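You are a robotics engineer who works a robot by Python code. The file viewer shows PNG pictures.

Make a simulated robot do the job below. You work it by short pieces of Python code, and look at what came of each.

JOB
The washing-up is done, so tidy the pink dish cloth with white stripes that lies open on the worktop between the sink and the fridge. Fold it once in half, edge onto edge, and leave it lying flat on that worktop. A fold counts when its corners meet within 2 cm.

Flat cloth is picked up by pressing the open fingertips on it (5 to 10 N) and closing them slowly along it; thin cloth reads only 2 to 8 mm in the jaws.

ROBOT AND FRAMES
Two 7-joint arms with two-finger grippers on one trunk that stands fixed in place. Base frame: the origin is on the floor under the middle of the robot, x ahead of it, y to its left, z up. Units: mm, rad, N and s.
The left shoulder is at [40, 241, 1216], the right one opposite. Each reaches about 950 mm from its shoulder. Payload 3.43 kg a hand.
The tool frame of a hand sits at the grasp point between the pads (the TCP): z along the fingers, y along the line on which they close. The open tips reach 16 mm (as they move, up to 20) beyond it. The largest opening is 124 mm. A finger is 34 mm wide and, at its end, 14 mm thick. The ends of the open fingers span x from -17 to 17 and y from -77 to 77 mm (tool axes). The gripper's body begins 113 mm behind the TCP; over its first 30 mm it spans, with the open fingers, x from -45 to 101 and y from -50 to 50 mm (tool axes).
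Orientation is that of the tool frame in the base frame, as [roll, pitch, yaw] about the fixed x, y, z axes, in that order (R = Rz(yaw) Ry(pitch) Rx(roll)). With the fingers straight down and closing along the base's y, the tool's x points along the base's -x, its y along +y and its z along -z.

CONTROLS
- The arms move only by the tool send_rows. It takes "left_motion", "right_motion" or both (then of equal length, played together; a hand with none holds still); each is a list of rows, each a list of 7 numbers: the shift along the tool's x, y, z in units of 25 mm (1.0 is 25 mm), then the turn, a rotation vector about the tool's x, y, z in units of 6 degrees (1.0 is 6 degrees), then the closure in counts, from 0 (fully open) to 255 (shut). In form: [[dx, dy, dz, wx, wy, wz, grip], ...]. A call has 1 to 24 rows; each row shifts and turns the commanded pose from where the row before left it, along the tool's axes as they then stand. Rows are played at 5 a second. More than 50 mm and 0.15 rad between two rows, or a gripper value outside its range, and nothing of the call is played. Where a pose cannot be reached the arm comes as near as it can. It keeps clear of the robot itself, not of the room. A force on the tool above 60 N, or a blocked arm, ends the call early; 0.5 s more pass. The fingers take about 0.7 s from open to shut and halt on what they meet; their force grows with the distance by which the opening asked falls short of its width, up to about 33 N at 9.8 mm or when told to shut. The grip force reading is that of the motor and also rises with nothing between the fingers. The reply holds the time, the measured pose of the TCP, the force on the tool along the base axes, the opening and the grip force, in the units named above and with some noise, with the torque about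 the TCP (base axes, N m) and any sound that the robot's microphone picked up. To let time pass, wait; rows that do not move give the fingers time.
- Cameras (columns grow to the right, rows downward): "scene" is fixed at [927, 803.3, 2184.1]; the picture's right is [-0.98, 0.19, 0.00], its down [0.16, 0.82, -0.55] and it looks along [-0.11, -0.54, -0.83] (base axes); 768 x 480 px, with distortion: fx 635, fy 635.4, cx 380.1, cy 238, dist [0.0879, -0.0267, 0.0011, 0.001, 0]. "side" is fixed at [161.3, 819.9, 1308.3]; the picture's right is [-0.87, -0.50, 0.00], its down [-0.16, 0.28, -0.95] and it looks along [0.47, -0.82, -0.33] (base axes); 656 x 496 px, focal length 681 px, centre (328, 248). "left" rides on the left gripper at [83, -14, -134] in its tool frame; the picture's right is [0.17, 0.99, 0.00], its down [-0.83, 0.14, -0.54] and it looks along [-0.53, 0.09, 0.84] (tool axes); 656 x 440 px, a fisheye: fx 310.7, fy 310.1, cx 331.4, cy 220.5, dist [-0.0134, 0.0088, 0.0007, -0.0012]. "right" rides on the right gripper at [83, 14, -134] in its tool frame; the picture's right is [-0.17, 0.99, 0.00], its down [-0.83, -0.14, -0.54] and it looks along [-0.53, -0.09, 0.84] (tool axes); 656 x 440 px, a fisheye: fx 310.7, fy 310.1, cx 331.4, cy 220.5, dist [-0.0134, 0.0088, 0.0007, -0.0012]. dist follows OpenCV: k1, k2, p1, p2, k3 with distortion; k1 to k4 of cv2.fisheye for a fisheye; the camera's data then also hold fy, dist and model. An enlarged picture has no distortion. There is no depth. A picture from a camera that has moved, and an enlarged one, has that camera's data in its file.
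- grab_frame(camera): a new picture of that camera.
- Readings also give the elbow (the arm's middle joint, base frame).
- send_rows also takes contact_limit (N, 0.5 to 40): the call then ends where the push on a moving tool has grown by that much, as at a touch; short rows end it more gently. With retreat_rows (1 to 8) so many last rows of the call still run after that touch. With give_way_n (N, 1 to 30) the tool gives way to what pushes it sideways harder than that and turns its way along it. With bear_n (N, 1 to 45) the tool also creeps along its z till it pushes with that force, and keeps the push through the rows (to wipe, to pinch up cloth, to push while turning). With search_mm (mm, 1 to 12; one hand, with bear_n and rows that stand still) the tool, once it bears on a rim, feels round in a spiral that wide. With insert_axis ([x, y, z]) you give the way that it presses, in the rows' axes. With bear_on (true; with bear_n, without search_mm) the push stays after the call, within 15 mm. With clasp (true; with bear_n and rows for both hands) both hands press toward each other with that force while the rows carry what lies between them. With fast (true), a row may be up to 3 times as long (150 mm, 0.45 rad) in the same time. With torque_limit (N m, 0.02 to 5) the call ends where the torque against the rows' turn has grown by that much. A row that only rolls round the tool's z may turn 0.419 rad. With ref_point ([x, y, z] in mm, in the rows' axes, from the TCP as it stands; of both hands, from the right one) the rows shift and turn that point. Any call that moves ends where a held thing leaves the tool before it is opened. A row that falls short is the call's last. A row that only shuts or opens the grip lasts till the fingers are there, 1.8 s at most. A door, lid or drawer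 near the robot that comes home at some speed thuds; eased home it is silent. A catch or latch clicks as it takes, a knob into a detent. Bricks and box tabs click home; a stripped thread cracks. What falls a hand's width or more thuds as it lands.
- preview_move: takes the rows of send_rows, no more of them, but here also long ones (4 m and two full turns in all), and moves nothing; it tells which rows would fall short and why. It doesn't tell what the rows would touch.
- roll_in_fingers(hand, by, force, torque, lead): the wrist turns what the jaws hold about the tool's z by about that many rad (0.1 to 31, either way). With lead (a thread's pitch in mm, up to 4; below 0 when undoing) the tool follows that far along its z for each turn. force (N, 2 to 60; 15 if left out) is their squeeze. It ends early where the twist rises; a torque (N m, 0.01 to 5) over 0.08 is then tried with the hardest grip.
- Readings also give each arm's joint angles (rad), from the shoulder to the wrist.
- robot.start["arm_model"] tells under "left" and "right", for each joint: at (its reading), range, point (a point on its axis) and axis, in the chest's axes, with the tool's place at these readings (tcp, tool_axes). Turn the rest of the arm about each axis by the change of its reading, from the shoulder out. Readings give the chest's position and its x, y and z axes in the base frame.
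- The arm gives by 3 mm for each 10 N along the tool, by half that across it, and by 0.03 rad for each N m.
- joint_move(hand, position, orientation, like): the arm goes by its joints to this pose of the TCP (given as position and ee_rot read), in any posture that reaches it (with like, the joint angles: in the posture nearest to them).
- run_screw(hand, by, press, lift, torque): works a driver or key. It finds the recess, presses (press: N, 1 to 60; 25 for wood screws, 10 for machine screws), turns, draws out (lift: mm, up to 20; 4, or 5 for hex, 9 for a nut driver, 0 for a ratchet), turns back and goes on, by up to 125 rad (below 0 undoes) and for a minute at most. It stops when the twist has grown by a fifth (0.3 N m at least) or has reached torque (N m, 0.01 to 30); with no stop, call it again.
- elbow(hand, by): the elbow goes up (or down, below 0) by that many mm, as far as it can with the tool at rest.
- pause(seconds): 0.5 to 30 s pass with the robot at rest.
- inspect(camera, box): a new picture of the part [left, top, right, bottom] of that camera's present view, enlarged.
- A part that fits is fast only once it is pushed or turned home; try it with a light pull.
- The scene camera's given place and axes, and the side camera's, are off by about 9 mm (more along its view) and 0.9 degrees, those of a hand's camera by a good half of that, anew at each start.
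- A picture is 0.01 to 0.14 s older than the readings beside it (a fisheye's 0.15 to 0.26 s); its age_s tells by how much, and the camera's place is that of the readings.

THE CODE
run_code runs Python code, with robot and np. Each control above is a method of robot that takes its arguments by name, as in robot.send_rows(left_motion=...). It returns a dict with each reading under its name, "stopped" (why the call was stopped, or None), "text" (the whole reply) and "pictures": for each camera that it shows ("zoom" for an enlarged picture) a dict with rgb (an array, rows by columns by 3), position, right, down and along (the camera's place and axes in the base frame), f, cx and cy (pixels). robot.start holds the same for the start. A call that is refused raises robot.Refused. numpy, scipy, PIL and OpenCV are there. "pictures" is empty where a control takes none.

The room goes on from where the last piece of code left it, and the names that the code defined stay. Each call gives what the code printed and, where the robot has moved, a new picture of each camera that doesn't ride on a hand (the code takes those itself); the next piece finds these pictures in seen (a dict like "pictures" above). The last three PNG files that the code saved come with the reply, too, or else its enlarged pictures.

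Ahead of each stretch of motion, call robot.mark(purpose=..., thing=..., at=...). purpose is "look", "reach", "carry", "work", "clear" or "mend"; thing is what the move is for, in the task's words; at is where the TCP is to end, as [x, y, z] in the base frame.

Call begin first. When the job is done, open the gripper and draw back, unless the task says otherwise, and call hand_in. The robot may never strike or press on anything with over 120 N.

Request:
begin()

```text
The code runs in /workdir/runs/start0.
time: 0.0
left_position: [384.6, 156.3, 1123.7]
left_ee_rot: [-3.141, -0.001, -3.14]
left_ft_force: [-0.4, 0.4, 0.2]
left_wrist_torque: [-0.02, 0.0, -0.01]
left_grip_width: 124.0
left_finger_force: 0.0
left_joint angles: [1.874, 0.775, -1.438, 2.154, -1.941, 2.147, -2.459]
left_elbow: [307.6, 474.5, 1302.2]
right_position: [322.0, -112.7, 1190.8]
right_ee_rot: [3.141, 0.001, -3.14]
right_ft_force: [-1.1, 0.6, 0.3]
right_wrist_torque: [-0.03, 0.01, 0.03]
right_grip_width: 123.8
right_finger_force: 0.1
right_joint angles: [1.99, 0.635, -1.299, 2.178, -1.775, 2.224, -2.279]
right_elbow: [319.9, -434.8, 1347.9]
chest position: [-0.4, 0.9, 1215.4]
chest axes: [[1.0, 0.0, 0.0], [0.0, 1.0, 0.0], [0.0, 0.0, 1.0]]
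at 0 s; pictures: scene, side
```

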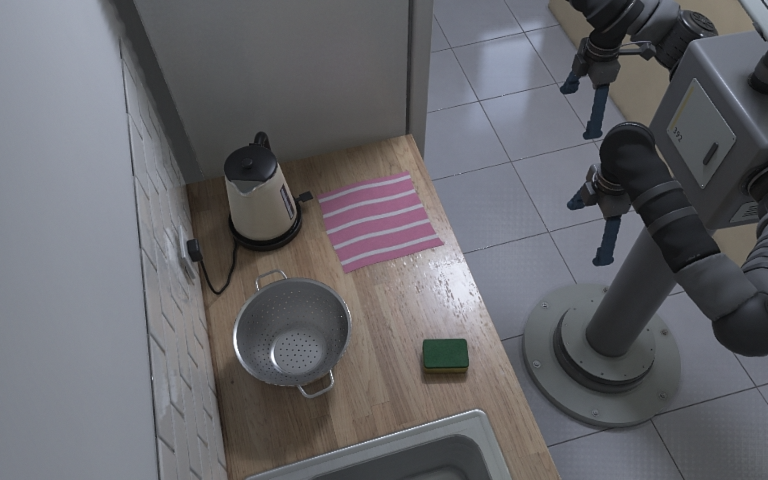

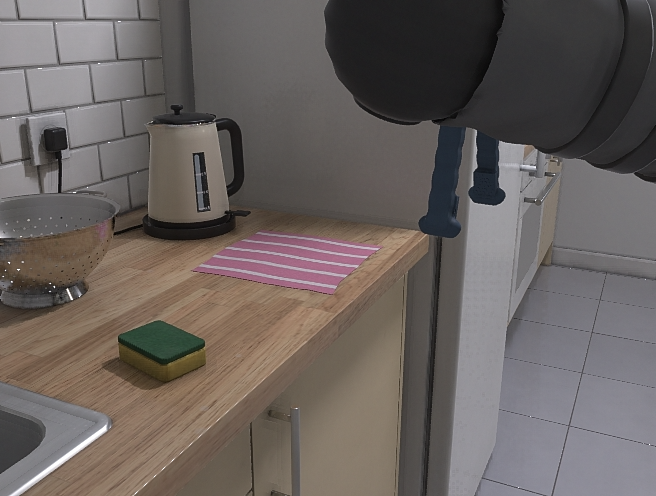

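```python
from PIL import Image
import cv2, json
print(robot.start.keys())
for k,v in robot.start['pictures'].items():
    print(k,{a:b for a,b in v.items() if a!='rgb'})
print(robot.start['arm_model'])
z1=robot.inspect(camera='scene',box=[295,150,475,290])
z2=robot.inspect(camera='side',box=[180,200,440,320])
L=robot.grab_frame(camera='left');R=robot.grab_frame(camera='right')
for z in (z1,z2,L,R):
    for k,v in z['pictures'].items():
        print(k,v['rgb'].shape,{a:b for a,b in v.items() if a!='rgb'})
Image.fromarray(z1['pictures']['zoom']['rgb']).save('z1.png')
Image.fromarray(z2['pictures']['zoom']['rgb']).save('z2.png')
Image.fromarray(np.hstack([L['pictures']['left']['rgb'],R['pictures']['right']['rgb']])).save('lr.png')
```

```text
dict_keys(['stopped', 'text', 'time', 'left_position', 'left_ee_rot', 'left_ft_force', 'left_wrist_torque', 'left_grip_width', 'left_finger_force', 'left_joint angles', 'left_elbow', 'right_position', 'right_ee_rot', 'right_ft_force', 'right_wrist_torque', 'right_grip_width', 'right_finger_force', 'right_joint angles', 'right_elbow', 'chest position', 'chest axes', 'pictures', 'arm_model'])
scene {'position': array([ 927. ,  803.3, 2184.1]), 'right': array([-0.9813,  0.1923,  0.    ]), 'down': array([ 0.1605,  0.8186, -0.5515]), 'along': array([-0.1061, -0.5412, -0.8342]), 'f': 635.0, 'cx': 380.1, 'cy': 238.0, 'fy': 635.4, 'dist': array([ 0.0879, -0.0267,  0.0011,  0.001 ,  0.    ]), 'model': 'radial', 'age_s': 0.069}
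right {'position': array([ 238.5,  -99.1, 1326.6]), 'right': array([0.1644, 0.9864, 0.0011]), 'down': array([ 0.83  , -0.1389,  0.5402]), 'along': array([ 0.533 , -0.0878, -0.8415]), 'f': 310.7, 'cx': 331.4, 'cy': 220.5, 'fy': 310.1, 'dist': array([-0.0134,  0.0088,  0.0007, -0.0012]), 'model': 'fisheye', 'age_s': 0.227}
left {'position': array([ 301.7,  140.4, 1257.7]), 'right': array([-0.1679,  0.9858, -0.0025]), 'down': array([0.8304, 0.1429, 0.5385]), 'along': array([ 0.5312,  0.0884, -0.8426]), 'f': 310.7, 'cx': 331.4, 'cy': 220.5, 'fy': 310.1, 'dist': array([-0.0134,  0.0088,  0.0007, -0.0012]), 'model': 'fisheye', 'age_s': 0.197}
side {'position': array([ 161.3,  819.9, 1308.3]), 'right': array([-0.8667, -0.4989,  0.    ]), 'down': array([-0.1627,  0.2826, -0.9453]), 'along': array([ 0.4716, -0.8193, -0.3261]), 'f': 681.4, 'cx': 328.0, 'cy': 248.0, 'age_s': 0.086}
{'left': {'at': [1.87379, 0.77493, -1.43885, 2.15461, -1.93993, 2.14728, -2.45934], 'range': [[-1.15192, 2.96706], [-0.40143, 2.56563], [-2.56563, 2.56563], [0.03491, 2.51327], [-2.86234, 2.86234], [-2.86234, 2.86234], [-3.00197, 3.00197]], 'point': [[40.0, 168.3, 0.0], [40.0, 241.2, 0.0], [114.9, 318.1, 23.4], [309.2, 475.4, 88.5], [353.0, 377.4, 116.8], [385.5, 156.5, 153.0], [385.5, 156.4, 98.0]], 'axis': [[0.0, -1.0, 0.0], [-0.2984, 0.0, 0.9544], [-0.682, -0.6996, -0.2132], [0.3837, -0.094, -0.9187], [-0.1437, 0.9766, -0.16], [0.545, 0.674, 0.4987], [0.0007, 0.0016, 1.0]], 'slides': [False, False, False, False, False, False, False], 'tcp': [385.4, 156.1, -92.0], 'tool_axes': [[-1.0, -0.0021, 0.0007], [-0.0021, 1.0, -0.0015], [-0.0007, -0.0016, -1.0]]}, 'right': {'at': [1.99037, 0.63617, -1.29887, 2.17887, -1.77517, 2.2239, -2.27992], 'range': [[-1.15192, 2.96706], [-0.40143, 2.56563], [-2.56563, 2.56563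], [0.03491, 2.51327], [-2.86234, 2.86234], [-2.86234, 2.86234], [-3.00197, 3.00197]], 'point': [[40.0, -168.4, 0.0], [40.0, -241.3, 0.0], [120.7, -306.5, 36.0], [322.0, -434.6, 135.0], [339.6, -332.2, 173.8], [321.4, -111.5, 220.3], [321.4, -111.5, 165.3]], 'axis': [[0.0, -1.0, 0.0], [0.4074, 0.0, -0.9132], [0.7346, -0.5941, 0.3277], [-0.5382, -0.2161, 0.8147], [-0.0806, 0.9753, 0.2054], [-0.6571, 0.5639, -0.5002], [0.0, -0.0001, -1.0]], 'slides': [False, False, False, False, False, False, False], 'tcp': [321.4, -111.5, -24.7], 'tool_axes': [[-1.0, 0.0001, 0.0], [0.0001, 1.0, -0.0001], [0.0, -0.0001, -1.0]]}}
zoom (480, 768, 3) {'position': array([ 927. ,  803.3, 2184.1]), 'right': array([-0.9813,  0.1923,  0.    ]), 'down': array([ 0.1605,  0.8186, -0.5515]), 'along': array([-0.1061, -0.5412, -0.8342]), 'f': 2181.3, 'cx': 367.3, 'cy': 301.6, 'age_s': 0.069}
zoom (496, 656, 3) {'position': array([ 161.3,  819.9, 1308.3]), 'right': array([-0.8667, -0.4989,  0.    ]), 'down': array([-0.1627,  0.2826, -0.9453]), 'along': array([ 0.4716, -0.8193, -0.3261]), 'f': 1719.2, 'cx': 373.4, 'cy': 217.7, 'age_s': 0.086}
left (440, 656, 3) {'position': array([ 301.7,  140.4, 1257.7]), 'right': array([-0.1679,  0.9858, -0.0025]), 'down': array([0.8304, 0.1429, 0.5385]), 'along': array([ 0.5312,  0.0884, -0.8426]), 'f': 310.7, 'cx': 331.4, 'cy': 220.5, 'fy': 310.1, 'dist': array([-0.0134,  0.0088,  0.0007, -0.0012]), 'model': 'fisheye', 'age_s': 0.197}
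right (440, 656, 3) {'position': array([ 238.5,  -99.1, 1326.6]), 'right': array([0.1644, 0.9864, 0.0011]), 'down': array([ 0.83  , -0.1389,  0.5402]), 'along': array([ 0.533 , -0.0878, -0.8415]), 'f': 310.7, 'cx': 331.4, 'cy': 220.5, 'fy': 310.1, 'dist': array([-0.0134,  0.0088,  0.0007, -0.0012]), 'model': 'fisheye', 'age_s': 0.227}
at 0 s; pictures: z1.png, z2.png, lr.png
```

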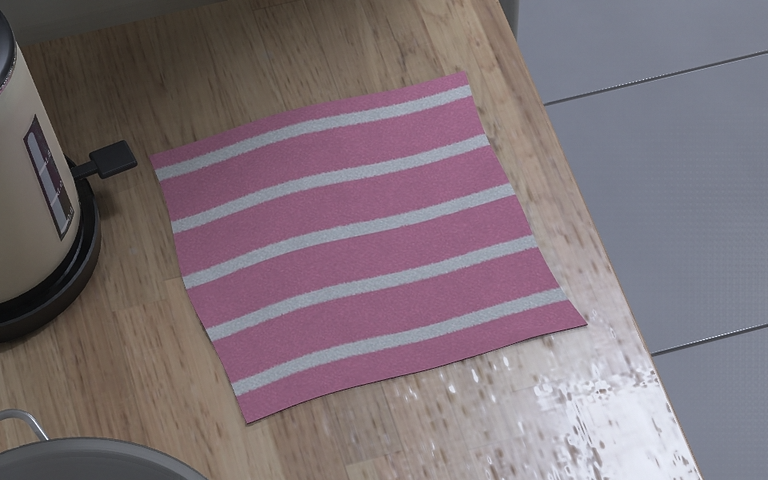

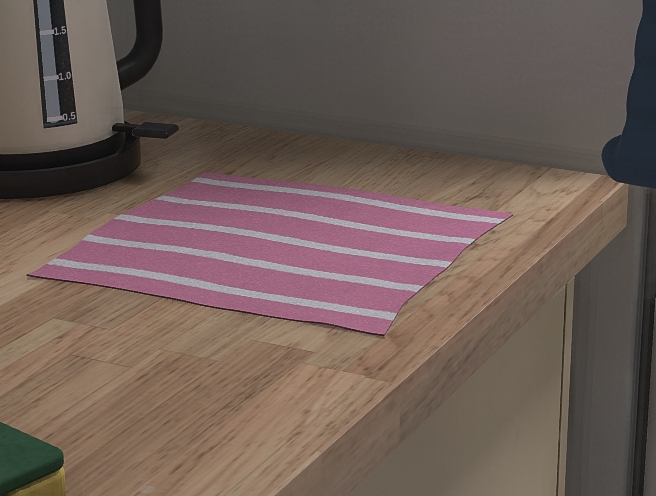

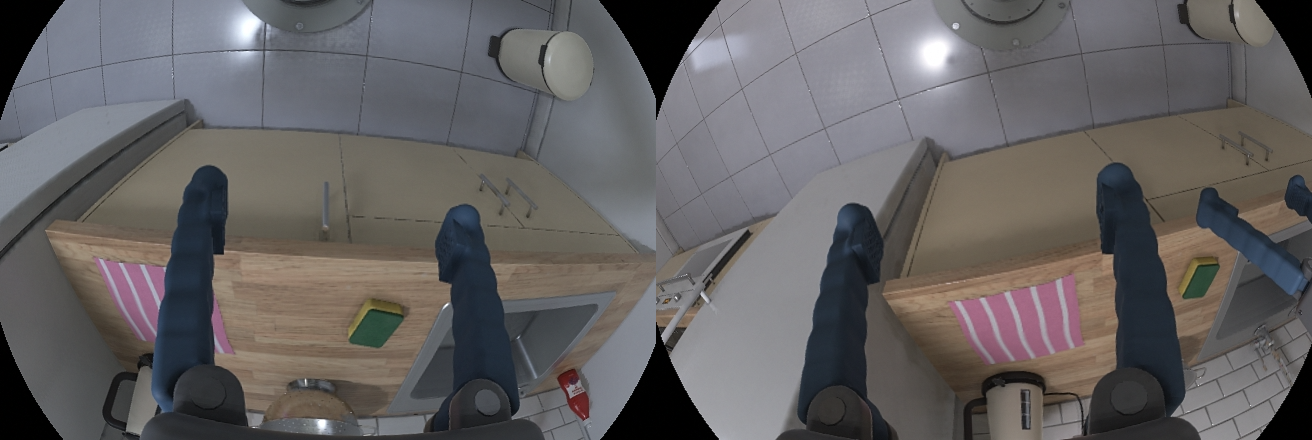

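```python
z3=robot.inspect(camera='right',box=[270,250,450,390])
z4=robot.inspect(camera='left',box=[70,230,250,370])
P1=z1['pictures']['zoom'];P2=z2['pictures']['zoom'];P3=z3['pictures']['zoom'];P4=z4['pictures']['zoom']
for P in (P3,P4): print({a:b for a,b in P.items() if a!='rgb'})
Image.fromarray(P3['rgb']).save('z3.png');Image.fromarray(P4['rgb']).save('z4.png')
def ray(P,u,v):
    if 'dist' in P and P.get('dist') is not None:
        K=np.array([[P['f'],0,P['cx']],[0,P.get('fy',P['f']),P['cy']],[0,0,1.]])
        pt=np.array([[[u,v]]],float)
        if P['model']=='fisheye': x,y=cv2.fisheye.undistortPoints(pt,K,np.array(P['dist'],float))[0,0]
        else: x,y=cv2.undistortPoints(pt,K,np.array(P['dist'],float))[0,0]
    else:
        x=(u-P['cx'])/P['f'];y=(v-P['cy'])/P['f']
    d=x*np.array(P['right'])+y*np.array(P['down'])+np.array(P['along'])
    return np.array(P['position'],float),d/np.linalg.norm(d)
def tri(rs):
    A=np.zeros((3,3));b=np.zeros(3)
    for o,d in rs:
        M=np.eye(3)-np.outer(d,d);A+=M;b+=M@o
    p=np.linalg.solve(A,b)
    return p,[round(float(np.linalg.norm((np.eye(3)-np.outer(d,d))@(p-o))),1) for o,d in rs]
def onz(P,u,v,z):
    o,d=ray(P,u,v);return o+d*(z-o[2])/d[2]
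def proj(P,p):
    q=np.array(p,float)-P['position'];c=np.array([q@P['right'],q@P['down'],q@P['along']])
    if 'dist' in P:
        K=np.array([[P['f'],0,P['cx']],[0,P.get('fy',P['f']),P['cy']],[0,0,1.]])
        if P['model']=='fisheye': return cv2.fisheye.projectPoints(c.reshape(1,1,3),np.zeros(3),np.zeros(3),K,np.array(P['dist'],float))[0].ravel()
        return cv2.projectPoints(c.reshape(1,1,3),np.zeros(3),np.zeros(3),K,np.array(P['dist'],float))[0].ravel()
    return np.array([P['cx']+P['f']*c[0]/c[2],P['cy']+P['f']*c[1]/c[2]])
c1=dict(A=(150,157),B=(465,70),C=(588,324),D=(247,423));c2=dict(A=(203,173),B=(513,214),C=(385,335),D=(27,275))
for k in c1: print(k,tri([ray(P1,*c1[k]),ray(P2,*c2[k])]))
```

```text
{'position': array([ 238.5,  -99.1, 1326.6]), 'right': array([0.1644, 0.9864, 0.0011]), 'down': array([ 0.83  , -0.1389,  0.5402]), 'along': array([ 0.533 , -0.0878, -0.8415]), 'f': 968.6, 'cx': 217.1, 'cy': -32.6, 'age_s': 0.227}
{'position': array([ 301.7,  140.4, 1257.7]), 'right': array([-0.1679,  0.9858, -0.0025]), 'down': array([0.8304, 0.1429, 0.5385]), 'along': array([ 0.5312,  0.0884, -0.8426]), 'f': 649.4, 'cx': 830.2, 'cy': 79.8, 'age_s': 0.197}
A (array([ 892.58291223, -181.87424956,  914.56753372]), [6.9, 6.9])
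B (array([ 649.40051526, -215.87911713,  914.29068904]), [5.2, 5.2])
C (array([616.08934946,  24.67398355, 917.65092042]), [5.0, 5.0])
D (array([860.12445121,  55.22954425, 917.35170318]), [6.8, 6.8])
at 0 s; pictures: z3.png, z4.png
```

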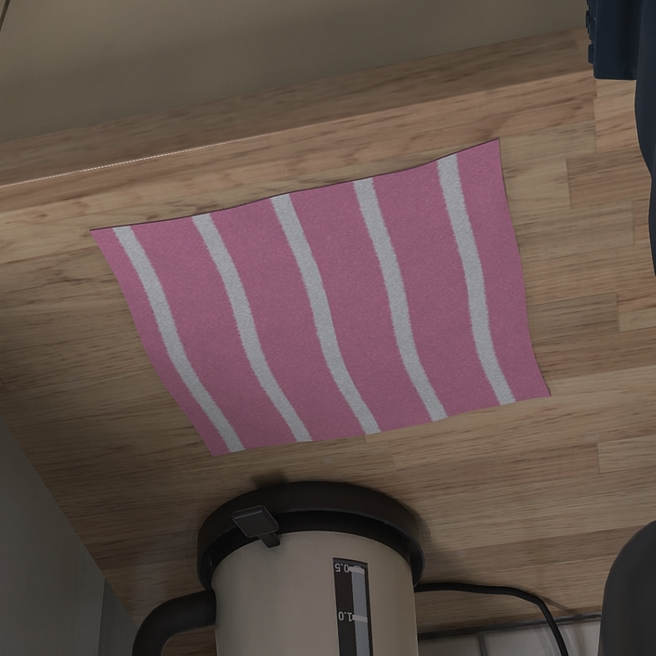

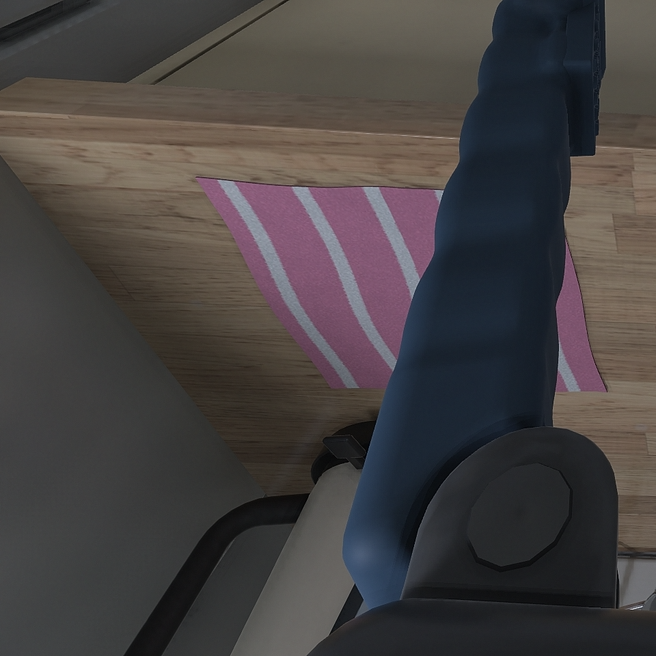

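```python
np.set_printoptions(precision=1,suppress=True)
c3=dict(A=(213,456),B=(90,229),C=(499,139),D=(551,396));c4=dict(A=(331,388),B=(196,177),D=(608,391))
for k in c1:
    rs=[ray(P1,*c1[k]),ray(P2,*c2[k]),ray(P3,*c3[k])]+([ray(P4,*c4[k])] if k in c4 else [])
    print(k,tri(rs), 'hand only',tri(rs[2:]) if k in c4 else '')
for z in (900,910,920):
  print(z)
  for P,c in ((P1,c1),(P2,c2),(P3,c3),(P4,c4)):
    print([onz(P,*c[k],z)[:2] for k in c])
S=robot.start['pictures']['scene'];Sd=robot.start['pictures']['side']
print('corner top',onz(S,411,135,912),'wall corner',onz(S,187,184,912),'front edge',onz(S,560,478,912))
print('kettle switch',tri([ray(P1,113,158),ray(P2,155,128),ray(P3,254,522)]))
print('kettle knob',tri([ray(S,246,162),ray(Sd,177,107)]))
print('kettle base',onz(S,266,251,912),onz(S,302,220,912),onz(S,230,220,912))
print('colander handle',onz(S,271,272,1030),onz(S,351,322,1030),onz(S,293,279,1030))
print('sponge',tri([ray(S,445,353),ray(Sd,162,340)]))
```

```text
A (array([ 900.1, -199. ,  917.7]), [21.3, 5.3, 17.7, 7.8]) hand only (array([ 929.5, -217.1,  911.2]), [1.7, 1.7])
B (array([ 656.5, -232. ,  917.6]), [19.2, 6.9, 17.0, 8.5]) hand only (array([ 679.1, -251.9,  908.9]), [0.7, 0.7])
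C (array([624.4,   8.5, 913.5]), [17.2, 3.5, 17.8]) hand only 
D (array([869.7,  39.8, 916.9]), [19.8, 3.8, 15.9, 5.4]) hand only (array([896.5,  32.1, 909.2]), [2.9, 2.9])
900
[array([ 896.4, -186.2]), array([ 650.4, -222.3]), array([615.5,  18.4]), array([863.1,  51.7])]
[array([ 922. , -232.5]), array([ 667.3, -264.2]), array([636.6, -19.9]), array([892.9,  10. ])]
[array([ 951.5, -220.6]), array([ 689.5, -255.3]), array([655. ,   0.9]), array([916.5,  36.1])]
[array([ 946.3, -227.4]), array([ 687.6, -261.3]), array([906.3,  29.8])]
910
[array([ 896.7, -178.5]), array([ 652.5, -214.3]), array([617.9,  24.6]), array([863.6,  57.5])]
[array([ 903.3, -206.8]), array([ 654.9, -237.6]), array([624.9,   0.7]), array([875. ,  29.8])]
[array([ 934.8, -217.7]), array([ 679. , -251.6]), array([645.3,  -1.5]), array([900.6,  32.9])]
[array([ 928.3, -217.1]), array([ 676.8, -250. ]), array([889.4,  32.9])]
920
[array([ 896.9, -170.8]), array([ 654.7, -206.3]), array([620.3,  30.7]), array([864.1,  63.4])]
[array([ 884.7, -181. ]), array([ 642.5, -211.1]), array([613.3,  21.2]), array([857.1,  49.7])]
[array([ 918.1, -214.9]), array([ 668.4, -248. ]), array([635.5,  -3.8]), array([884.7,  29.7])]
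[array([ 910.2, -206.8]), array([ 666. , -238.8]), array([872.5,  36. ])]
corner top [ 620.2 -331.   912. ] wall corner [1212.2 -276.2  912. ] front edge [535.9 577.3 912. ]
kettle switch (array([ 925.9, -174.3,  951.4]), [18.8, 2.7, 18.6])
kettle knob (array([1032.3, -127.1, 1142. ]), [8.8, 8.8])
kettle base [1037.   -37.8  912. ] [ 942.4 -110.5  912. ] [1114.1 -144.   912. ]
colander handle [1021.4   94.4 1030. ] [ 876.1  240.9 1030. ] [ 978.2  120.1 1030. ]
sponge (array([688.7, 301.2, 945.8]), [6.2, 6.2])
at 0 s; pictures: none, as the robot has not moved
```

```python
a=robot.inspect(camera='side',box=[405,150,525,245])['pictures']['zoom']
b=robot.inspect(camera='side',box=[195,185,305,268])['pictures']['zoom']
c=robot.inspect(camera='right',box=[305,335,395,405])['pictures']['zoom']
for n,P in zip('abc',(a,b,c)): Image.fromarray(P['rgb']).save(n+'.png')
Pa,Pb,Pc=a,b,c
```

```text
at 0 s; pictures: a.png, b.png, c.png
```

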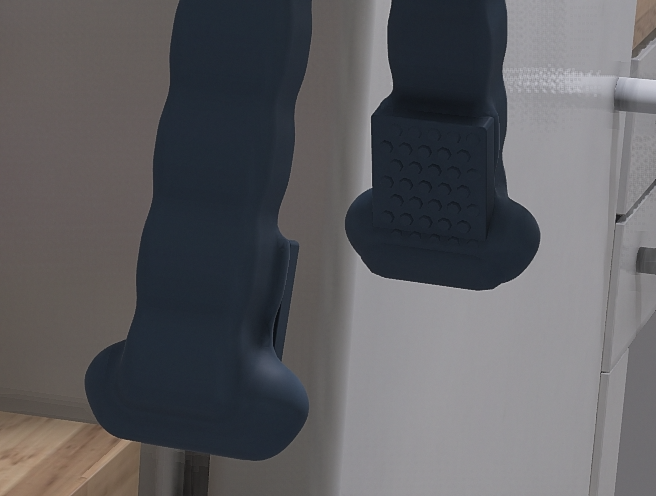

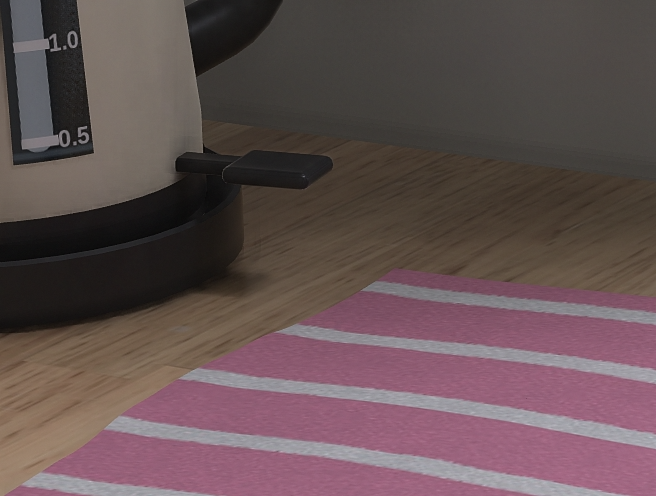

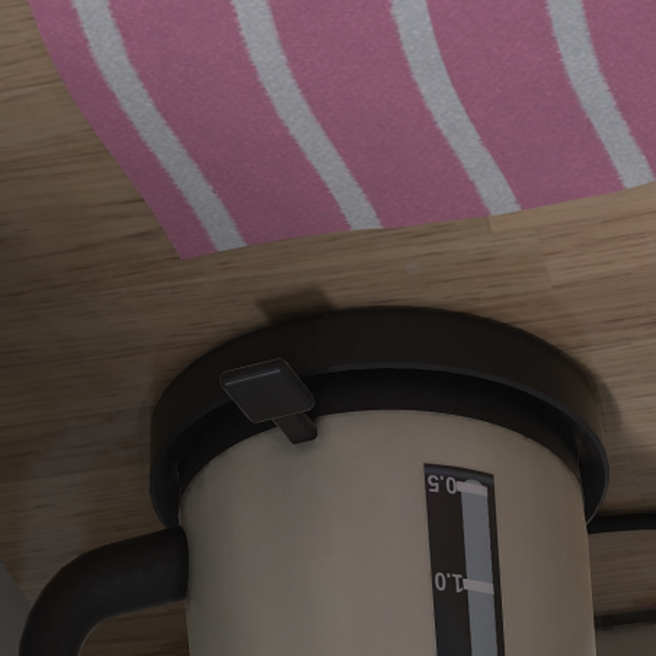

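```python
from scipy.spatial.transform import Rotation as Rot, Slerp
from scipy.optimize import least_squares
obs=[] # (cam,P,name,u,v)
for cam,P,c in (('scene',P1,c1),('side',P2,c2),('right',P3,c3),('left',P4,c4)):
    for k in c: obs.append((cam,P,k,*c[k]))
obs+=[('scene',P1,'sw',113,155),('side',Pb,'sw',278,161),('right',Pc,'sw',268,398),('left',P4,'sw',345,447)]
obs+=[('scene',S,'knob',246,162),('side',Sd,'knob',177,106)]
Lp=robot.start['pictures']['left'];Rp=robot.start['pictures']['right']
obs+=[('scene',S,'sp',445,353),('side',Sd,'sp',162,340),('left',Lp,'sp',376,327),('right',Rp,'sp',544,281)]
names=sorted({o[2] for o in obs});cams=['scene','side','left','right']
def corr(P,x):
    Q=dict(P);Rm=Rot.from_rotvec(x[3:]).as_matrix()
    Q['position']=P['position']+x[:3]
    for a in('right','down','along'):Q[a]=Rm@P[a]
    return Q
p0=np.array([tri([ray(o[1],o[3],o[4]) for o in obs if o[2]==n])[0] for n in names])
def res(x):
    cx=x[:24].reshape(4,6);pts=x[24:].reshape(-1,3);r=[]
    for cam,P,n,u,v in obs:
        e=proj(corr(P,cx[cams.index(cam)]),pts[names.index(n)])-[u,v]
        r+=list(e/ (1.5 if n in 'ABCD' else 3))
    for i,c in enumerate(cams):
        s=1 if i<2 else .55
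        r+=list(cx[i,:3]/(6*s))+list(cx[i,3:]/(np.radians(.6)*s))
    zs=pts[[names.index(k) for k in 'ABCD'],2];r+=list((zs-zs.mean())/.7)
    return np.array(r)
sol=least_squares(res,np.r_[np.zeros(24),p0.ravel()],x_scale=np.r_[np.tile([1,1,1,.001,.001,.001],4),np.ones(p0.size)])
CX=dict(zip(cams,sol.x[:24].reshape(4,6)));PT=dict(zip(names,sol.x[24:].reshape(-1,3)))
print(sol.cost,PT)
for c in cams: print(c,CX[c][:3],np.degrees(CX[c][3:]))
# arm model
AM=robot.start['arm_model'];chest=np.array(robot.start['chest position'])
def fk(h,q,full=False):
    m=AM[h];Rm=np.eye(3);t=np.zeros(3);pts=[]
    for i in range(7):
        a=np.array(m['axis'][i]);a=a/np.linalg.norm(a);p=np.array(m['point'][i])
        pts.append(Rm@p+t+chest)
        Ri=Rot.from_rotvec(a*(q[i]-m['at'][i])).as_matrix()
        t=Rm@(p-Ri@p)+t;Rm=Rm@Ri
    out=(Rm@np.array(m['tcp'])+t+chest,Rm@np.array(m['tool_axes']).T)
    return out+(pts,) if full else out
def ori(tilt,head):
    t=np.radians(tilt);R0=np.array([[np.cos(t),0,np.sin(t)],[0,-1,0],[np.sin(t),0,-np.cos(t)]])
    return Rot.from_euler('z',head,degrees=True).as_matrix()@R0
def ik(h,p,Rm,q0):
    rg=np.array(AM[h]['range'])
    def f(q):
        a,b=fk(h,q);return np.r_[a-p,300*Rot.from_matrix(b@Rm.T).as_rotvec(),0.3*(q-q0)]
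    s=least_squares(f,np.clip(q0,rg[:,0]+.03,rg[:,1]-.03),bounds=(rg[:,0]+.02,rg[:,1]-.02))
    return s.x,np.linalg.norm(s.fun[:6])
np.set_printoptions(precision=2,suppress=True)
for h,p in (('right',[905,-180,932]),('left',[882,0,932])):
    q0=np.array(AM[h]['at']);q0[6]+=np.pi
    for head in (8,0,-10):
      for tilt in (40,45,50,55,60,65):
        q,e=ik(h,np.array(p,float),ori(tilt,head),q0);print(h,head,tilt,round(e,1),q)
```

```text
8.27277687992762 {'A': array([ 913.1, -210.4,  916.8]), 'B': array([ 666.6, -244.3,  916.7]), 'C': array([632.2,  -1.1, 916.8]), 'D': array([878.8,  32.5, 916.9]), 'knob': array([1051.3, -145.7, 1151. ]), 'sp': array([703. , 281.6, 940.9]), 'sw': array([ 938.3, -184. ,  955.7])}
scene [1.5 0.2 3.1] [-0.9 -0.5  0.2]
side [ 3.8 -2.2 -0.3] [-0.5  0.2  0.4]
left [-1.6 -1.2  1.5] [ 0.2  0.  -0.1]
right [-0.   1.9 -2.4] [-0.   0.2  0.2]
right 8 40 13.3 [ 1.44  0.03 -1.63  0.18 -1.76  0.82 -0.2 ]
right 8 45 1.5 [ 1.4   0.03 -1.46  0.18 -1.9   0.74 -0.18]
right 8 50 0.0 [ 1.37  0.19 -1.5   0.51 -2.13  0.66  0.17]
right 8 55 0.0 [ 1.35  0.26 -1.53  0.65 -2.29  0.57  0.41]
right 8 60 0.0 [ 1.31  0.3  -1.5   0.73 -2.51  0.5   0.63]
right 8 65 0.0 [ 1.24  0.32 -1.4   0.78 -2.77  0.45  0.8 ]
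right 0 40 13.3 [ 1.44  0.   -1.68  0.18 -1.88  0.84  0.05]
right 0 45 1.5 [ 1.41  0.   -1.56  0.18 -2.02  0.75  0.11]
right 0 50 0.0 [ 1.39  0.16 -1.59  0.51 -2.29  0.71  0.47]
right 0 55 0.0 [ 1.37  0.22 -1.6   0.65 -2.5   0.66  0.71]
right 0 60 0.0 [ 1.33  0.26 -1.57  0.73 -2.74  0.63  0.91]
right 0 65 0.0 [ 1.46  0.24 -2.02  0.78 -2.84  0.53  1.48]
right -10 40 17.7 [ 1.44 -0.04 -1.69  0.18 -2.07  0.89  0.32]
right -10 45 6.7 [ 1.43 -0.04 -1.76  0.18 -2.07  0.8   0.42]
right -10 50 0.0 [ 1.41  0.04 -1.69  0.38 -2.36  0.78  0.67]
right -10 55 0.0 [ 1.39  0.12 -1.7   0.55 -2.59  0.78  0.92]
right -10 60 0.0 [ 1.37  0.16 -1.71  0.64 -2.81  0.78  1.11]
right -10 65 0.0 [ 1.44  0.15 -2.01  0.7  -2.84  0.73  1.45]
left 8 40 34.2 [ 1.44 -0.27 -1.77  0.18 -2.19  0.95  0.56]
left 8 45 24.7 [ 1.42 -0.28 -1.75  0.18 -2.3   0.89  0.66]
left 8 50 16.4 [ 1.39 -0.29 -1.77  0.18 -2.4   0.84  0.78]
left 8 55 9.6 [ 1.4  -0.31 -2.11  0.18 -2.2   0.76  0.95]
left 8 60 4.5 [ 1.36 -0.32 -2.01  0.18 -2.47  0.73  1.1 ]
left 8 65 1.2 [ 1.33 -0.32 -1.99  0.18 -2.68  0.72  1.27]
left 0 40 26.9 [ 1.43 -0.25 -1.67  0.18 -2.16  0.9   0.38]
left 0 45 16.2 [ 1.41 -0.26 -1.65  0.18 -2.25  0.82  0.47]
left 0 50 6.8 [ 1.39 -0.26 -1.69  0.18 -2.31  0.74  0.59]
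left 0 55 0.0 [ 1.38 -0.21 -1.74  0.3  -2.47  0.71  0.82]
left 0 60 0.0 [ 1.36 -0.13 -1.75  0.48 -2.75  0.74  1.07]
left 0 65 0.0 [ 1.39 -0.11 -1.93  0.55 -2.84  0.72  1.35]
left -10 40 21.6 [ 1.42 -0.21 -1.52  0.18 -2.11  0.85  0.1 ]
left -10 45 10.1 [ 1.4  -0.22 -1.55  0.18 -2.12  0.75  0.17]
left -10 50 0.0 [ 1.38 -0.19 -1.58  0.24 -2.18  0.67  0.32]
left -10 55 0.0 [ 1.36 -0.06 -1.62  0.51 -2.47  0.65  0.67]
left -10 60 0.0 [ 1.33 -0.01 -1.6   0.62 -2.72  0.62  0.89]
left -10 65 0.0 [ 1.39  0.   -1.89  0.68 -2.84  0.55  1.32]
at 0 s; pictures: none, as the robot has not moved
```

```python
H=('left','right')
def meas(r,h): return np.array(r[h+'_position'],float),Rot.from_euler('xyz',r[h+'_ee_rot']).as_matrix()
cmd={h:meas(robot.start,h) for h in H}
def rows_for(start,poses,grips):
    p,Rm=start;out=[]
    for (p2,R2),g in zip(poses,grips):
        out.append([float(v) for v in np.r_[Rm.T@(p2-p)/25,Rot.from_matrix(Rm.T@R2).as_rotvec()/np.radians(6),g]]);p,Rm=p2,R2
    return out
def sm(s,a=0,b=1):
    s=np.clip((s-a)/(b-a),0,1);return s*s*(3-2*s)
Rz=lambda a:Rot.from_euler('z',a).as_matrix()
TILT=57;HEAD=dict(left=-4,right=7)
pre=dict(left=np.array([848,-2,980.]),right=np.array([872,-181,980.]))
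def appr(h,s):
    p0=cmd[h][0];p1=pre[h]
    p=np.array([p0[0]+(p1[0]-p0[0])*sm(s),p0[1]+(p1[1]-p0[1])*(sm(s,.25,1) if h=='left' else sm(s,0,.6)),p0[2]+(p1[2]-p0[2])*sm(s,.15,1)])
    roll=np.pi*(1-sm(s,0,.8)) if h=='left' else -np.pi*(1-sm(s,0.1,.95))
    return p,ori(TILT*sm(s,.1,.95),HEAD[h]*sm(s))@Rz(roll)
N=24;ss=np.arange(1,N+1)/N
path={h:[appr(h,s) for s in ss] for h in H}
def cloud(p,Rm):
    g=np.array([[x,y,z] for x in np.linspace(-45,115,9) for y in np.linspace(-50,50,5) for z in(-113,-140,-165)]+[[0,y,z] for y in(-77,77) for z in(16,-40,-90)]+[[55*np.cos(a),55*np.sin(a),z] for a in np.linspace(0,6.28,10) for z in(-200,-245,-290)])
    return p+g@Rm.T
from scipy.spatial.distance import cdist
print([int(cdist(cloud(*a),cloud(*b)).min()) for a,b in zip(path['left'],path['right'])])
grips=[173*sm(s,.1,.8) for s in ss]
rw={h:rows_for(cmd[h],path[h],grips) for h in H}
for h in H:
    a=np.array(rw[h]);print(h,(np.linalg.norm(a[:,:3],axis=1)*25).max(),(np.linalg.norm(a[:,3:6],axis=1)*np.radians(6)).max())
print(robot.preview_move(left_motion=rw['left'],right_motion=rw['right'])['text'])
# whole job, coarse
e=np.array([-.14,.99,0]);n=np.array([.99,.14,0])
pin=dict(left=np.array([872,-3,934.]),right=np.array([896,-178,934.]))
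full={}
for h in H:
    sg=-1 if h=='left' else 1
    q=pin[h]+sg*20*e
    full[h]=path[h][2::3]+[(pin[h],ori(TILT,HEAD[h])),(q,ori(TILT,HEAD[h]))]
    for t in np.linspace(0,1,9)[1:]:
        full[h].append((q-n*115*(1-np.cos(np.pi*t))+[0,0,105*np.sin(np.pi*t)+10*t],ori(TILT+23*t,HEAD[h])))
r2={h:rows_for(cmd[h],full[h],[173]*len(full[h])) for h in H}
print(robot.preview_move(left_motion=r2['left'],right_motion=r2['right'])['text'])
```

```text
[132, 137, 133, 125, 116, 110, 109, 111, 87, 64, 52, 51, 59, 67, 71, 68, 71, 75, 58, 45, 37, 33, 31, 30]
left 33.02558126293946 0.2500912522803699
right 37.667704721134385 0.23566383232392032
every row is in reach
left hand would fall short: row 16, 17, 18 (row 16: joint 3, 5 at its end (1 is at the shoulder); short by 33.0 mm and 0.052 rad; another posture of the arm reaches the last pose)
right hand would fall short: row 13, 14, 15, 16, 17, 18 (row 13: joint 5 at its end (1 is at the shoulder); short by 17.0 mm and 0.017 rad; another posture of the arm reaches the last pose)
at 0 s; pictures: scene, side
```

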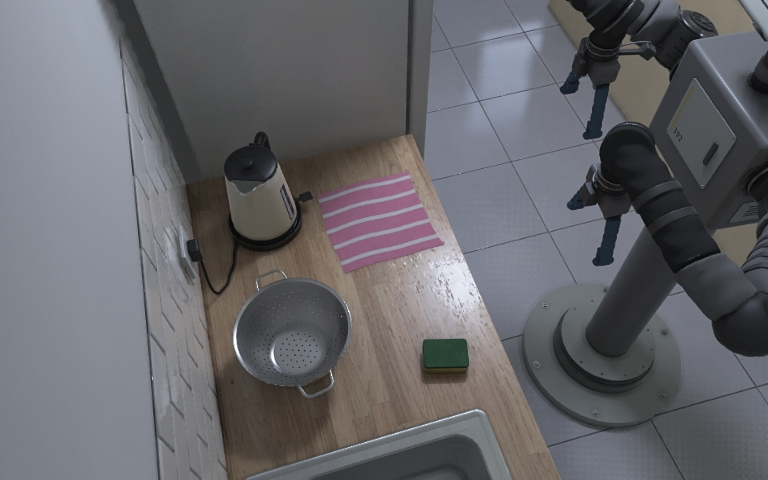

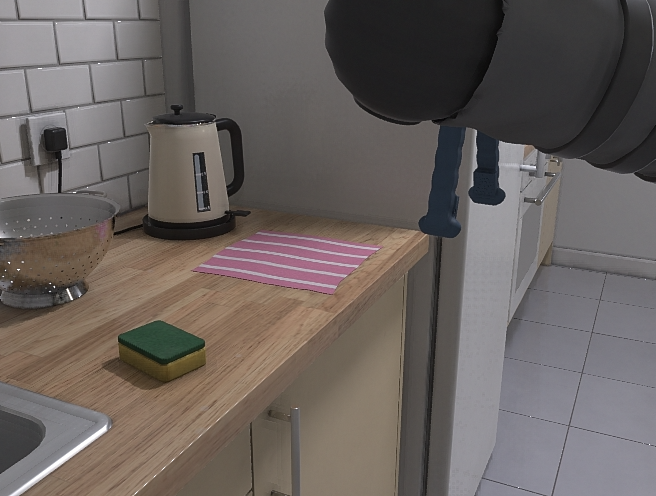

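```python
def tryfold(endtilt,dh=dict(left=0,right=0),TILT0=57):
    full={}
    for h in H:
        sg=-1 if h=='left' else 1
        q=pin[h]+sg*20*e
        full[h]=path[h][2::3]+[(pin[h],ori(TILT0,HEAD[h])),(q,ori(TILT0,HEAD[h]))]
        for t in np.linspace(0,1,11)[1:]:
            full[h].append((q-n*120*(1-np.cos(np.pi*t))+[0,0,105*np.sin(np.pi*t)+10*t],ori(TILT0+(endtilt-TILT0)*sm(t,.3,1),HEAD[h]+dh[h]*sm(t,0,.8))))
    r2={h:rows_for(cmd[h],full[h],[173]*len(full[h])) for h in H}
    print(endtilt,dh,robot.preview_move(left_motion=r2['left'],right_motion=r2['right'])['text'])
    return full
for et in (45,57,65,72):
    for dh in (dict(left=0,right=0),dict(left=-10,right=12)):
        f=tryfold(et,dh)
f=tryfold(57)
for h in H:
    q=np.array(AM[h]['at'])
    for p,Rm in f[h]:
        q,er=ik(h,p,Rm,q);print(h,p.round(),round(er,1),q,fk(h,q,True)[2][3].round())
```

```text
45 {'left': 0, 'right': 0} every row is in reach
45 {'left': -10, 'right': 12} every row is in reach
57 {'left': 0, 'right': 0} right hand would fall short: row 18, 19, 20 (row 18: joint 5 at its end (1 is at the shoulder); short by 30.0 mm and 0.0 rad; another posture of the arm reaches the last pose)
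57 {'left': -10, 'right': 12} left hand would fall short: row 20 (row 20: joint 3, 5 at its end (1 is at the shoulder); short by 15.0 mm and 0.0 rad; another posture of the arm reaches the last pose)
right hand would fall short: row 19, 20 (row 19: joint 5 at its end (1 is at the shoulder); short by 3.0 mm and 0.0 rad; another posture of the arm reaches the last pose)
65 {'left': 0, 'right': 0} left hand would fall short: row 20 (row 20: joint 3, 5 at its end (1 is at the shoulder); short by 10.0 mm and 0.017 rad; another posture of the arm reaches the last pose)
right hand would fall short: row 16, 17, 18, 19, 20 (row 16: joint 5 at its end (1 is at the shoulder); short by 5.0 mm and 0.0 rad; another posture of the arm reaches the last pose)
65 {'left': -10, 'right': 12} left hand would fall short: row 18, 19, 20 (row 18: joint 3, 5 at its end (1 is at the shoulder); short by 26.0 mm and 0.017 rad; another posture of the arm reaches the last pose)
right hand would fall short: row 18, 19, 20 (row 18: joint 5 at its end (1 is at the shoulder); short by 26.0 mm and 0.017 rad; another posture of the arm reaches the last pose)
72 {'left': 0, 'right': 0} left hand would fall short: row 19, 20 (row 19: joint 3, 5 at its end (1 is at the shoulder); short by 32.0 mm and 0.035 rad; another posture of the arm reaches the last pose)
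right hand would fall short: row 16, 17, 18, 19, 20 (row 16: joint 5 at its end (1 is at the shoulder); short by 22.0 mm and 0.035 rad; another posture of the arm reaches the last pose)
72 {'left': -10, 'right': 12} left hand would fall short: row 17, 18, 19, 20 (row 17: joint 3, 5 at its end (1 is at the shoulder); short by 18.0 mm and 0.035 rad; another posture of the arm reaches the last pose)
right hand would fall short: row 17, 18, 19, 20 (row 17: joint 5 at its end (1 is at the shoulder); short by 24.0 mm and 0.035 rad; another posture of the arm reaches the last pose)
57 {'left': 0, 'right': 0} right hand would fall short: row 18, 19, 20 (row 18: joint 5 at its end (1 is at the shoulder); short by 30.0 mm and 0.0 rad; another posture of the arm reaches the last pose)
left [ 405.  156. 1124.] 0.0 [ 1.86  0.76 -1.44  2.1  -1.98  2.16 -2.31] [ 314.  471. 1302.]
left [ 457.  156. 1118.] 0.0 [ 1.81  0.73 -1.43  2.   -2.12  2.17 -1.89] [ 324.  463. 1289.]
left [ 531.  145. 1099.] 0.0 [ 1.67  0.66 -1.36  1.9  -2.37  2.13 -1.26] [ 345.  444. 1253.]
left [ 616.  115. 1071.] 0.0 [ 1.48  0.54 -1.24  1.77 -2.7   2.06 -0.59] [ 368.  406. 1195.]
left [ 701.   77. 1039.] 0.0 [ 1.4   0.43 -1.29  1.59 -2.84  1.74  0.13] [ 382.  366. 1167.]
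left [ 776.   39. 1010.] 0.0 [ 1.44  0.3  -1.49  1.35 -2.84  1.35  0.73] [ 396.  321. 1171.]
left [828.  10. 988.] 0.0 [ 1.45  0.16 -1.62  1.08 -2.84  1.08  0.94] [ 403.  269. 1168.]
left [848.  -2. 980.] 0.0 [ 1.42  0.08 -1.6   0.92 -2.84  0.99  0.93] [ 403.  240. 1159.]
left [872.  -3. 934.] 0.0 [ 1.34 -0.05 -1.57  0.62 -2.79  0.8   0.89] [ 394.  193. 1132.]
left [875. -23. 934.] 0.0 [ 1.34 -0.14 -1.55  0.47 -2.75  0.75  0.85] [ 388.  159. 1133.]
left [869. -24. 967.] 0.0 [ 1.39 -0.07 -1.57  0.65 -2.77  0.87  0.86] [ 397.  185. 1150.]
left [852. -26. 998.] 0.0 [ 1.44  0.01 -1.6   0.84 -2.8   1.    0.89] [ 403.  214. 1168.]
left [ 826.  -30. 1022.] 0.0 [ 1.49  0.08 -1.62  1.04 -2.84  1.13  0.93] [ 406.  239. 1186.]
left [ 793.  -34. 1038.] 0.0 [ 1.57  0.13 -1.7   1.22 -2.84  1.23  1.02] [ 407.  258. 1210.]
left [ 756.  -40. 1044.] 0.0 [ 1.64  0.16 -1.79  1.38 -2.84  1.31  1.13] [ 406.  270. 1236.]
left [ 719.  -45. 1040.] 0.0 [ 1.72  0.16 -1.89  1.53 -2.84  1.36  1.26] [ 403.  272. 1261.]
left [ 686.  -49. 1026.] 0.0 [ 1.79  0.14 -2.    1.63 -2.84  1.38  1.41] [ 400.  265. 1283.]
left [ 660.  -53. 1004.] 0.0 [ 1.85  0.09 -2.11  1.71 -2.84  1.38  1.57] [ 397.  247. 1300.]
left [643. -56. 975.] 0.0 [ 1.88  0.02 -2.23  1.73 -2.84  1.35  1.73] [ 395.  223. 1309.]
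left [637. -56. 944.] 0.0 [ 1.89 -0.06 -2.34  1.72 -2.84  1.3   1.88] [ 392.  196. 1308.]
right [ 346. -120. 1191.] 0.0 [ 2.    0.66 -1.35  2.13 -1.81  2.23 -2.37] [ 316. -442. 1350.]
right [ 408. -138. 1183.] 0.0 [ 1.99  0.7  -1.43  2.04 -1.95  2.21 -2.28] [ 311. -453. 1343.]
right [ 496. -159. 1154.] 0.0 [ 1.88  0.73 -1.44  1.96 -2.18  2.11 -1.89] [ 317. -463. 1309.]
right [ 597. -176. 1113.] 0.0 [ 1.66  0.73 -1.35  1.86 -2.46  1.94 -1.31] [ 330. -463. 1248.]
right [ 698. -181. 1067.] 0.0 [ 1.38  0.66 -1.18  1.69 -2.73  1.71 -0.69] [ 343. -443. 1168.]
right [ 786. -181. 1024.] 0.0 [ 1.22  0.55 -1.09  1.45 -2.84  1.35 -0.08] [ 351. -409. 1116.]
right [ 848. -181.  992.] 0.0 [ 1.17  0.45 -1.07  1.19 -2.84  1.03  0.32] [ 361. -373. 1096.]
right [ 872. -181.  980.] 0.0 [ 1.16  0.38 -1.03  1.04 -2.82  0.92  0.34] [ 368. -350. 1091.]
right [ 896. -178.  934.] 0.0 [ 1.15  0.26 -1.01  0.78 -2.76  0.74  0.29] [ 376. -310. 1084.]
right [ 893. -158.  934.] 0.0 [ 1.15  0.24 -1.02  0.8  -2.81  0.76  0.34] [ 377. -301. 1083.]
right [ 887. -159.  967.] 0.0 [ 1.18  0.29 -1.03  0.9  -2.82  0.86  0.34] [ 377. -318. 1093.]
right [ 871. -161.  998.] 0.0 [ 1.19  0.36 -1.05  1.06 -2.84  0.97  0.37] [ 373. -343. 1100.]
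right [ 844. -165. 1022.] 0.0 [ 1.23  0.46 -1.13  1.24 -2.84  1.06  0.45] [ 366. -376. 1115.]
right [ 811. -170. 1038.] 0.0 [ 1.28  0.56 -1.23  1.42 -2.84  1.13  0.55] [ 355. -410. 1132.]
right [ 774. -175. 1044.] 0.0 [ 1.35  0.66 -1.36  1.59 -2.84  1.16  0.68] [ 341. -442. 1156.]
right [ 738. -180. 1040.] 0.0 [ 1.5   0.75 -1.58  1.75 -2.84  1.14  0.89] [ 328. -468. 1193.]
right [ 705. -185. 1026.] 1.2 [ 1.94  0.69 -2.23  1.87 -2.84  0.93  1.44] [ 325. -454. 1306.]
right [ 678. -189. 1004.] 15.1 [ 1.93  0.73 -2.23  1.93 -2.84  0.96  1.42] [ 319. -465. 1299.]
right [ 661. -191.  975.] 28.8 [ 1.87  0.76 -2.2   1.95 -2.84  0.97  1.38] [ 316. -473. 1282.]
right [ 656. -192.  944.] 40.4 [ 1.78  0.78 -2.14  1.92 -2.84  0.95  1.33] [ 317. -478. 1257.]
at 0 s; pictures: scene, side
```

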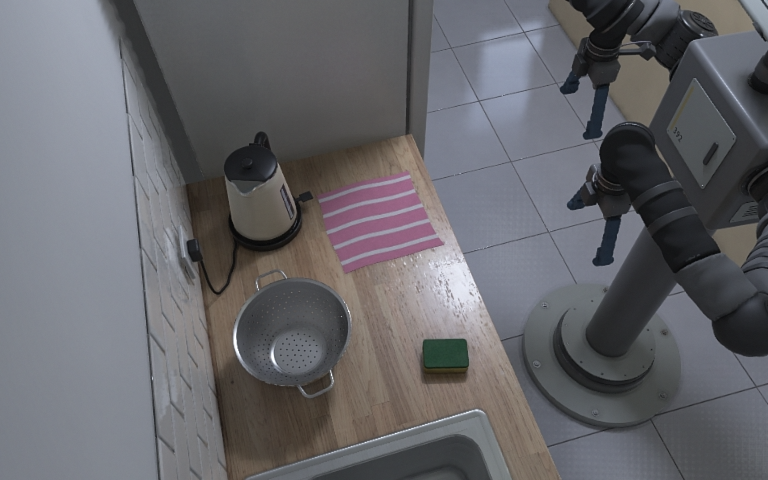

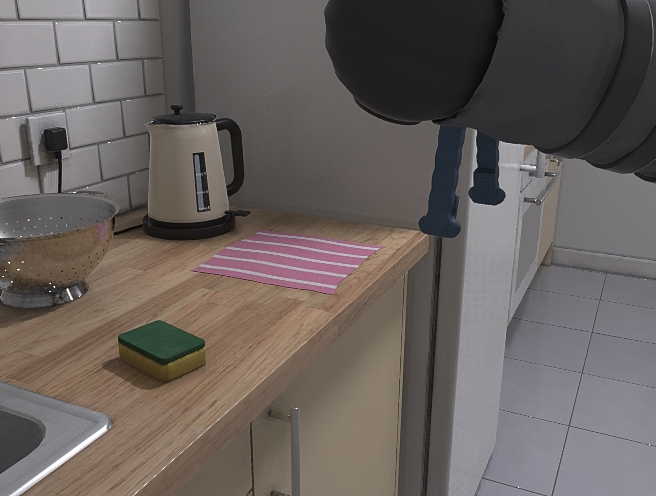

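```python
Q1={}
for h,seed in (('left',[1.2,0.1,-1.1,.9,0.1,-.9,-2.5]),('right',[1.3,0.36,-1.4,1.04,0.6,-.9,-2.5])):
    q,er=ik(h,pre[h],ori(TILT,HEAD[h]),np.array(seed));Q1[h]=q;print(h,q,er)
    q0=np.array(AM[h]['at'])
    for s in np.linspace(0,1,11):
        p,Rm,pts=fk(h,q0+(q-q0)*s,True);print('  ',p.round(),'z',Rm[:,2],'x',Rm[:,0],'el',pts[3].round())
    sg=-1 if h=='left' else 1
    qq=pin[h]+sg*20*e
    for t in np.linspace(0,1,7):
        p=qq-n*120*(1-np.cos(np.pi*t))+[0,0,105*np.sin(np.pi*t)+10*t]
        q,er=ik(h,p,ori(TILT+33*t,HEAD[h]),q);print('   fold',p.round(),round(er,1),q,fk(h,q,True)[2][3].round())
```

```text
left [ 1.08 -0.06 -0.79  0.92  0.39 -1.15 -2.12] 0.00030275439982567693
   [ 385.  157. 1123.] z [-0. -0. -1.] x [-1. -0.  0.] el [ 309.  476. 1304.]
   [ 402.   67. 1137.] z [-0.07 -0.3  -0.95] x [-0.99  0.12  0.03] el [ 332.  452. 1288.]
   [ 417.  -23. 1176.] z [-0.15 -0.6  -0.79] x [-0.98  0.18  0.05] el [ 353.  427. 1269.]
   [ 441.  -98. 1237.] z [-0.18 -0.84 -0.51] x [-0.98  0.16  0.08] el [ 370.  400. 1247.]
   [ 489. -146. 1310.] z [-0.12 -0.98 -0.16] x [-0.98  0.09  0.16] el [ 383.  373. 1222.]
   [ 564. -160. 1371.] z [ 0.06 -0.98  0.17] x [-0.95 -0.    0.32] el [ 392.  345. 1196.]
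   [ 662. -142. 1394.] z [ 0.34 -0.86  0.38] x [-0.83 -0.09  0.54] el [ 397.  316. 1168.]
   [ 763. -102. 1362.] z [ 0.65 -0.65  0.4 ] x [-0.61 -0.14  0.78] el [ 397.  287. 1140.]
   [ 842.  -57. 1270.] z [ 0.89 -0.41  0.2 ] x [-0.27 -0.13  0.95] el [ 392.  258. 1113.]
   [ 875.  -21. 1133.] z [ 0.97 -0.2  -0.15] x [ 0.14 -0.09  0.99] el [ 384.  229. 1087.]
   [848.  -2. 980.] z [ 0.84 -0.06 -0.54] x [ 0.54 -0.04  0.84] el [ 371.  200. 1062.]
   fold [875. -23. 934.] 0.0 [ 1.18 -0.2  -0.86  0.47  0.3  -0.82 -2.15] [ 375.  146. 1100.]
   fold [859. -25. 988.] 0.0 [ 1.09 -0.1  -0.83  0.85  0.24 -1.03 -2.05] [ 371.  182. 1068.]
   fold [ 815.  -31. 1028.] 0.0 [ 0.98 -0.04 -0.8   1.19  0.18 -1.21 -1.97] [ 354.  205. 1029.]
   fold [ 756.  -40. 1044.] 0.0 [ 0.84 -0.01 -0.82  1.48  0.08 -1.34 -1.9 ] [326. 216. 987.]
   fold [ 697.  -48. 1032.] 0.0 [ 0.7   0.03 -0.89  1.67 -0.09 -1.38 -1.81] [291. 227. 947.]
   fold [653. -54. 995.] 0.0 [ 0.58  0.07 -0.99  1.72 -0.32 -1.34 -1.67] [257. 243. 919.]
   fold [637. -56. 944.] 0.0 [ 0.53  0.11 -1.09  1.62 -0.59 -1.26 -1.44] [238. 254. 906.]
right [ 1.24  0.41 -1.21  1.04  0.86 -0.86 -2.23] 0.0001293102881793965
   [ 321. -111. 1191.] z [ 0. -0. -1.] x [-1.  0.  0.] el [ 322. -434. 1350.]
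   [ 322.  -47. 1200.] z [-0.18  0.26 -0.95] x [-0.98 -0.12  0.15] el [ 335. -427. 1331.]
   [ 330.   17. 1231.] z [-0.33  0.53 -0.78] x [-0.94 -0.2   0.26] el [ 346. -420. 1309.]
   [ 361.   72. 1281.] z [-0.39  0.77 -0.51] x [-0.91 -0.23  0.35] el [ 356. -412. 1287.]
   [ 424.  105. 1337.] z [-0.31  0.93 -0.19] x [-0.88 -0.2   0.44] el [ 365. -405. 1264.]
   [ 520.  110. 1377.] z [-0.08  0.99  0.1 ] x [-0.82 -0.13  0.56] el [ 371. -398. 1240.]
   [ 637.   84. 1382.] z [0.24 0.93 0.27] x [-0.7  -0.03  0.72] el [ 375. -391. 1215.]
   [ 752.   31. 1339.] z [0.58 0.77 0.27] x [-0.48  0.06  0.87] el [ 377. -383. 1190.]
   [ 841.  -40. 1246.] z [0.84 0.54 0.09] x [-0.18  0.11  0.98] el [ 378. -376. 1164.]
   [ 884. -115. 1119.] z [ 0.93  0.3  -0.21] x [0.18 0.11 0.98] el [ 376. -368. 1139.]
   [ 872. -181.  980.] z [ 0.83  0.1  -0.54] x [0.54 0.07 0.84] el [ 372. -360. 1113.]
   fold [ 893. -158.  934.] 0.0 [ 1.22  0.27 -1.24  0.8   0.81 -0.7  -2.3 ] [ 382. -311. 1103.]
   fold [ 877. -160.  988.] 0.0 [ 1.2   0.39 -1.18  1.06  0.67 -0.81 -2.13] [ 371. -351. 1100.]
   fold [ 834. -167. 1028.] 0.0 [ 1.12  0.52 -1.1   1.38  0.55 -0.94 -1.97] [ 345. -397. 1085.]
   fold [ 774. -175. 1044.] 0.0 [ 1.    0.64 -1.03  1.68  0.41 -1.04 -1.82] [ 309. -437. 1061.]
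   fold [ 715. -183. 1032.] 0.0 [ 0.82  0.73 -0.98  1.9   0.19 -1.07 -1.69] [ 264. -466. 1031.]
   fold [ 672. -190.  995.] 0.0 [ 0.63  0.77 -0.96  1.98 -0.13 -1.01 -1.53] [ 219. -478. 1000.]
   fold [ 656. -192.  944.] 0.0 [ 0.49  0.75 -0.98  1.89 -0.53 -0.92 -1.3 ] [ 191. -470.  971.]
at 0 s; pictures: none, as the robot has not moved
```

```python
s1=robot.inspect(camera='scene',box=[312,168,440,248])['pictures']['zoom']
s2=robot.inspect(camera='scene',box=[322,200,450,280])['pictures']['zoom']
s3=robot.inspect(camera='side',box=[280,225,390,308])['pictures']['zoom']
def rect(P,z=917,x0=590,x1=970,y0=-290,y1=90,k=2.5):
    # top view: up = +x, left = +y
    xs=np.arange(x1,x0,-1/k);ys=np.arange(y1,y0,-1/k)
    X,Y=np.meshgrid(xs,ys,indexing='ij');q=np.stack([X,Y,np.full_like(X,z)],-1)-P['position']
    c=np.stack([q@P['right'],q@P['down'],q@P['along']],-1)
    if 'dist' in P:
        K=np.array([[P['f'],0,P['cx']],[0,P.get('fy',P['f']),P['cy']],[0,0,1.]])
        fn=(lambda a:cv2.fisheye.projectPoints(a,np.zeros(3),np.zeros(3),K,np.array(P['dist'],float))[0]) if P['model']=='fisheye' else (lambda a:cv2.projectPoints(a,np.zeros(3),np.zeros(3),K,np.array(P['dist'],float))[0])
        uv=fn(c.reshape(-1,1,3)).reshape(*X.shape,2);u,v=uv[...,0],uv[...,1]
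    else:
        u=P['cx']+P['f']*c[...,0]/c[...,2];v=P['cy']+P['f']*c[...,1]/c[...,2]
    return cv2.remap(P['rgb'],u.astype(np.float32),v.astype(np.float32),cv2.INTER_CUBIC)
Image.fromarray(rect(corr(P1,CX['scene']))).save('a.png')
Image.fromarray(s2['rgb']).resize((1536,960),Image.BICUBIC).save('b.png')
Image.fromarray(s3['rgb']).resize((1312,992),Image.BICUBIC).save('c.png')
```

```text
at 0 s; pictures: a.png, b.png, c.png
```

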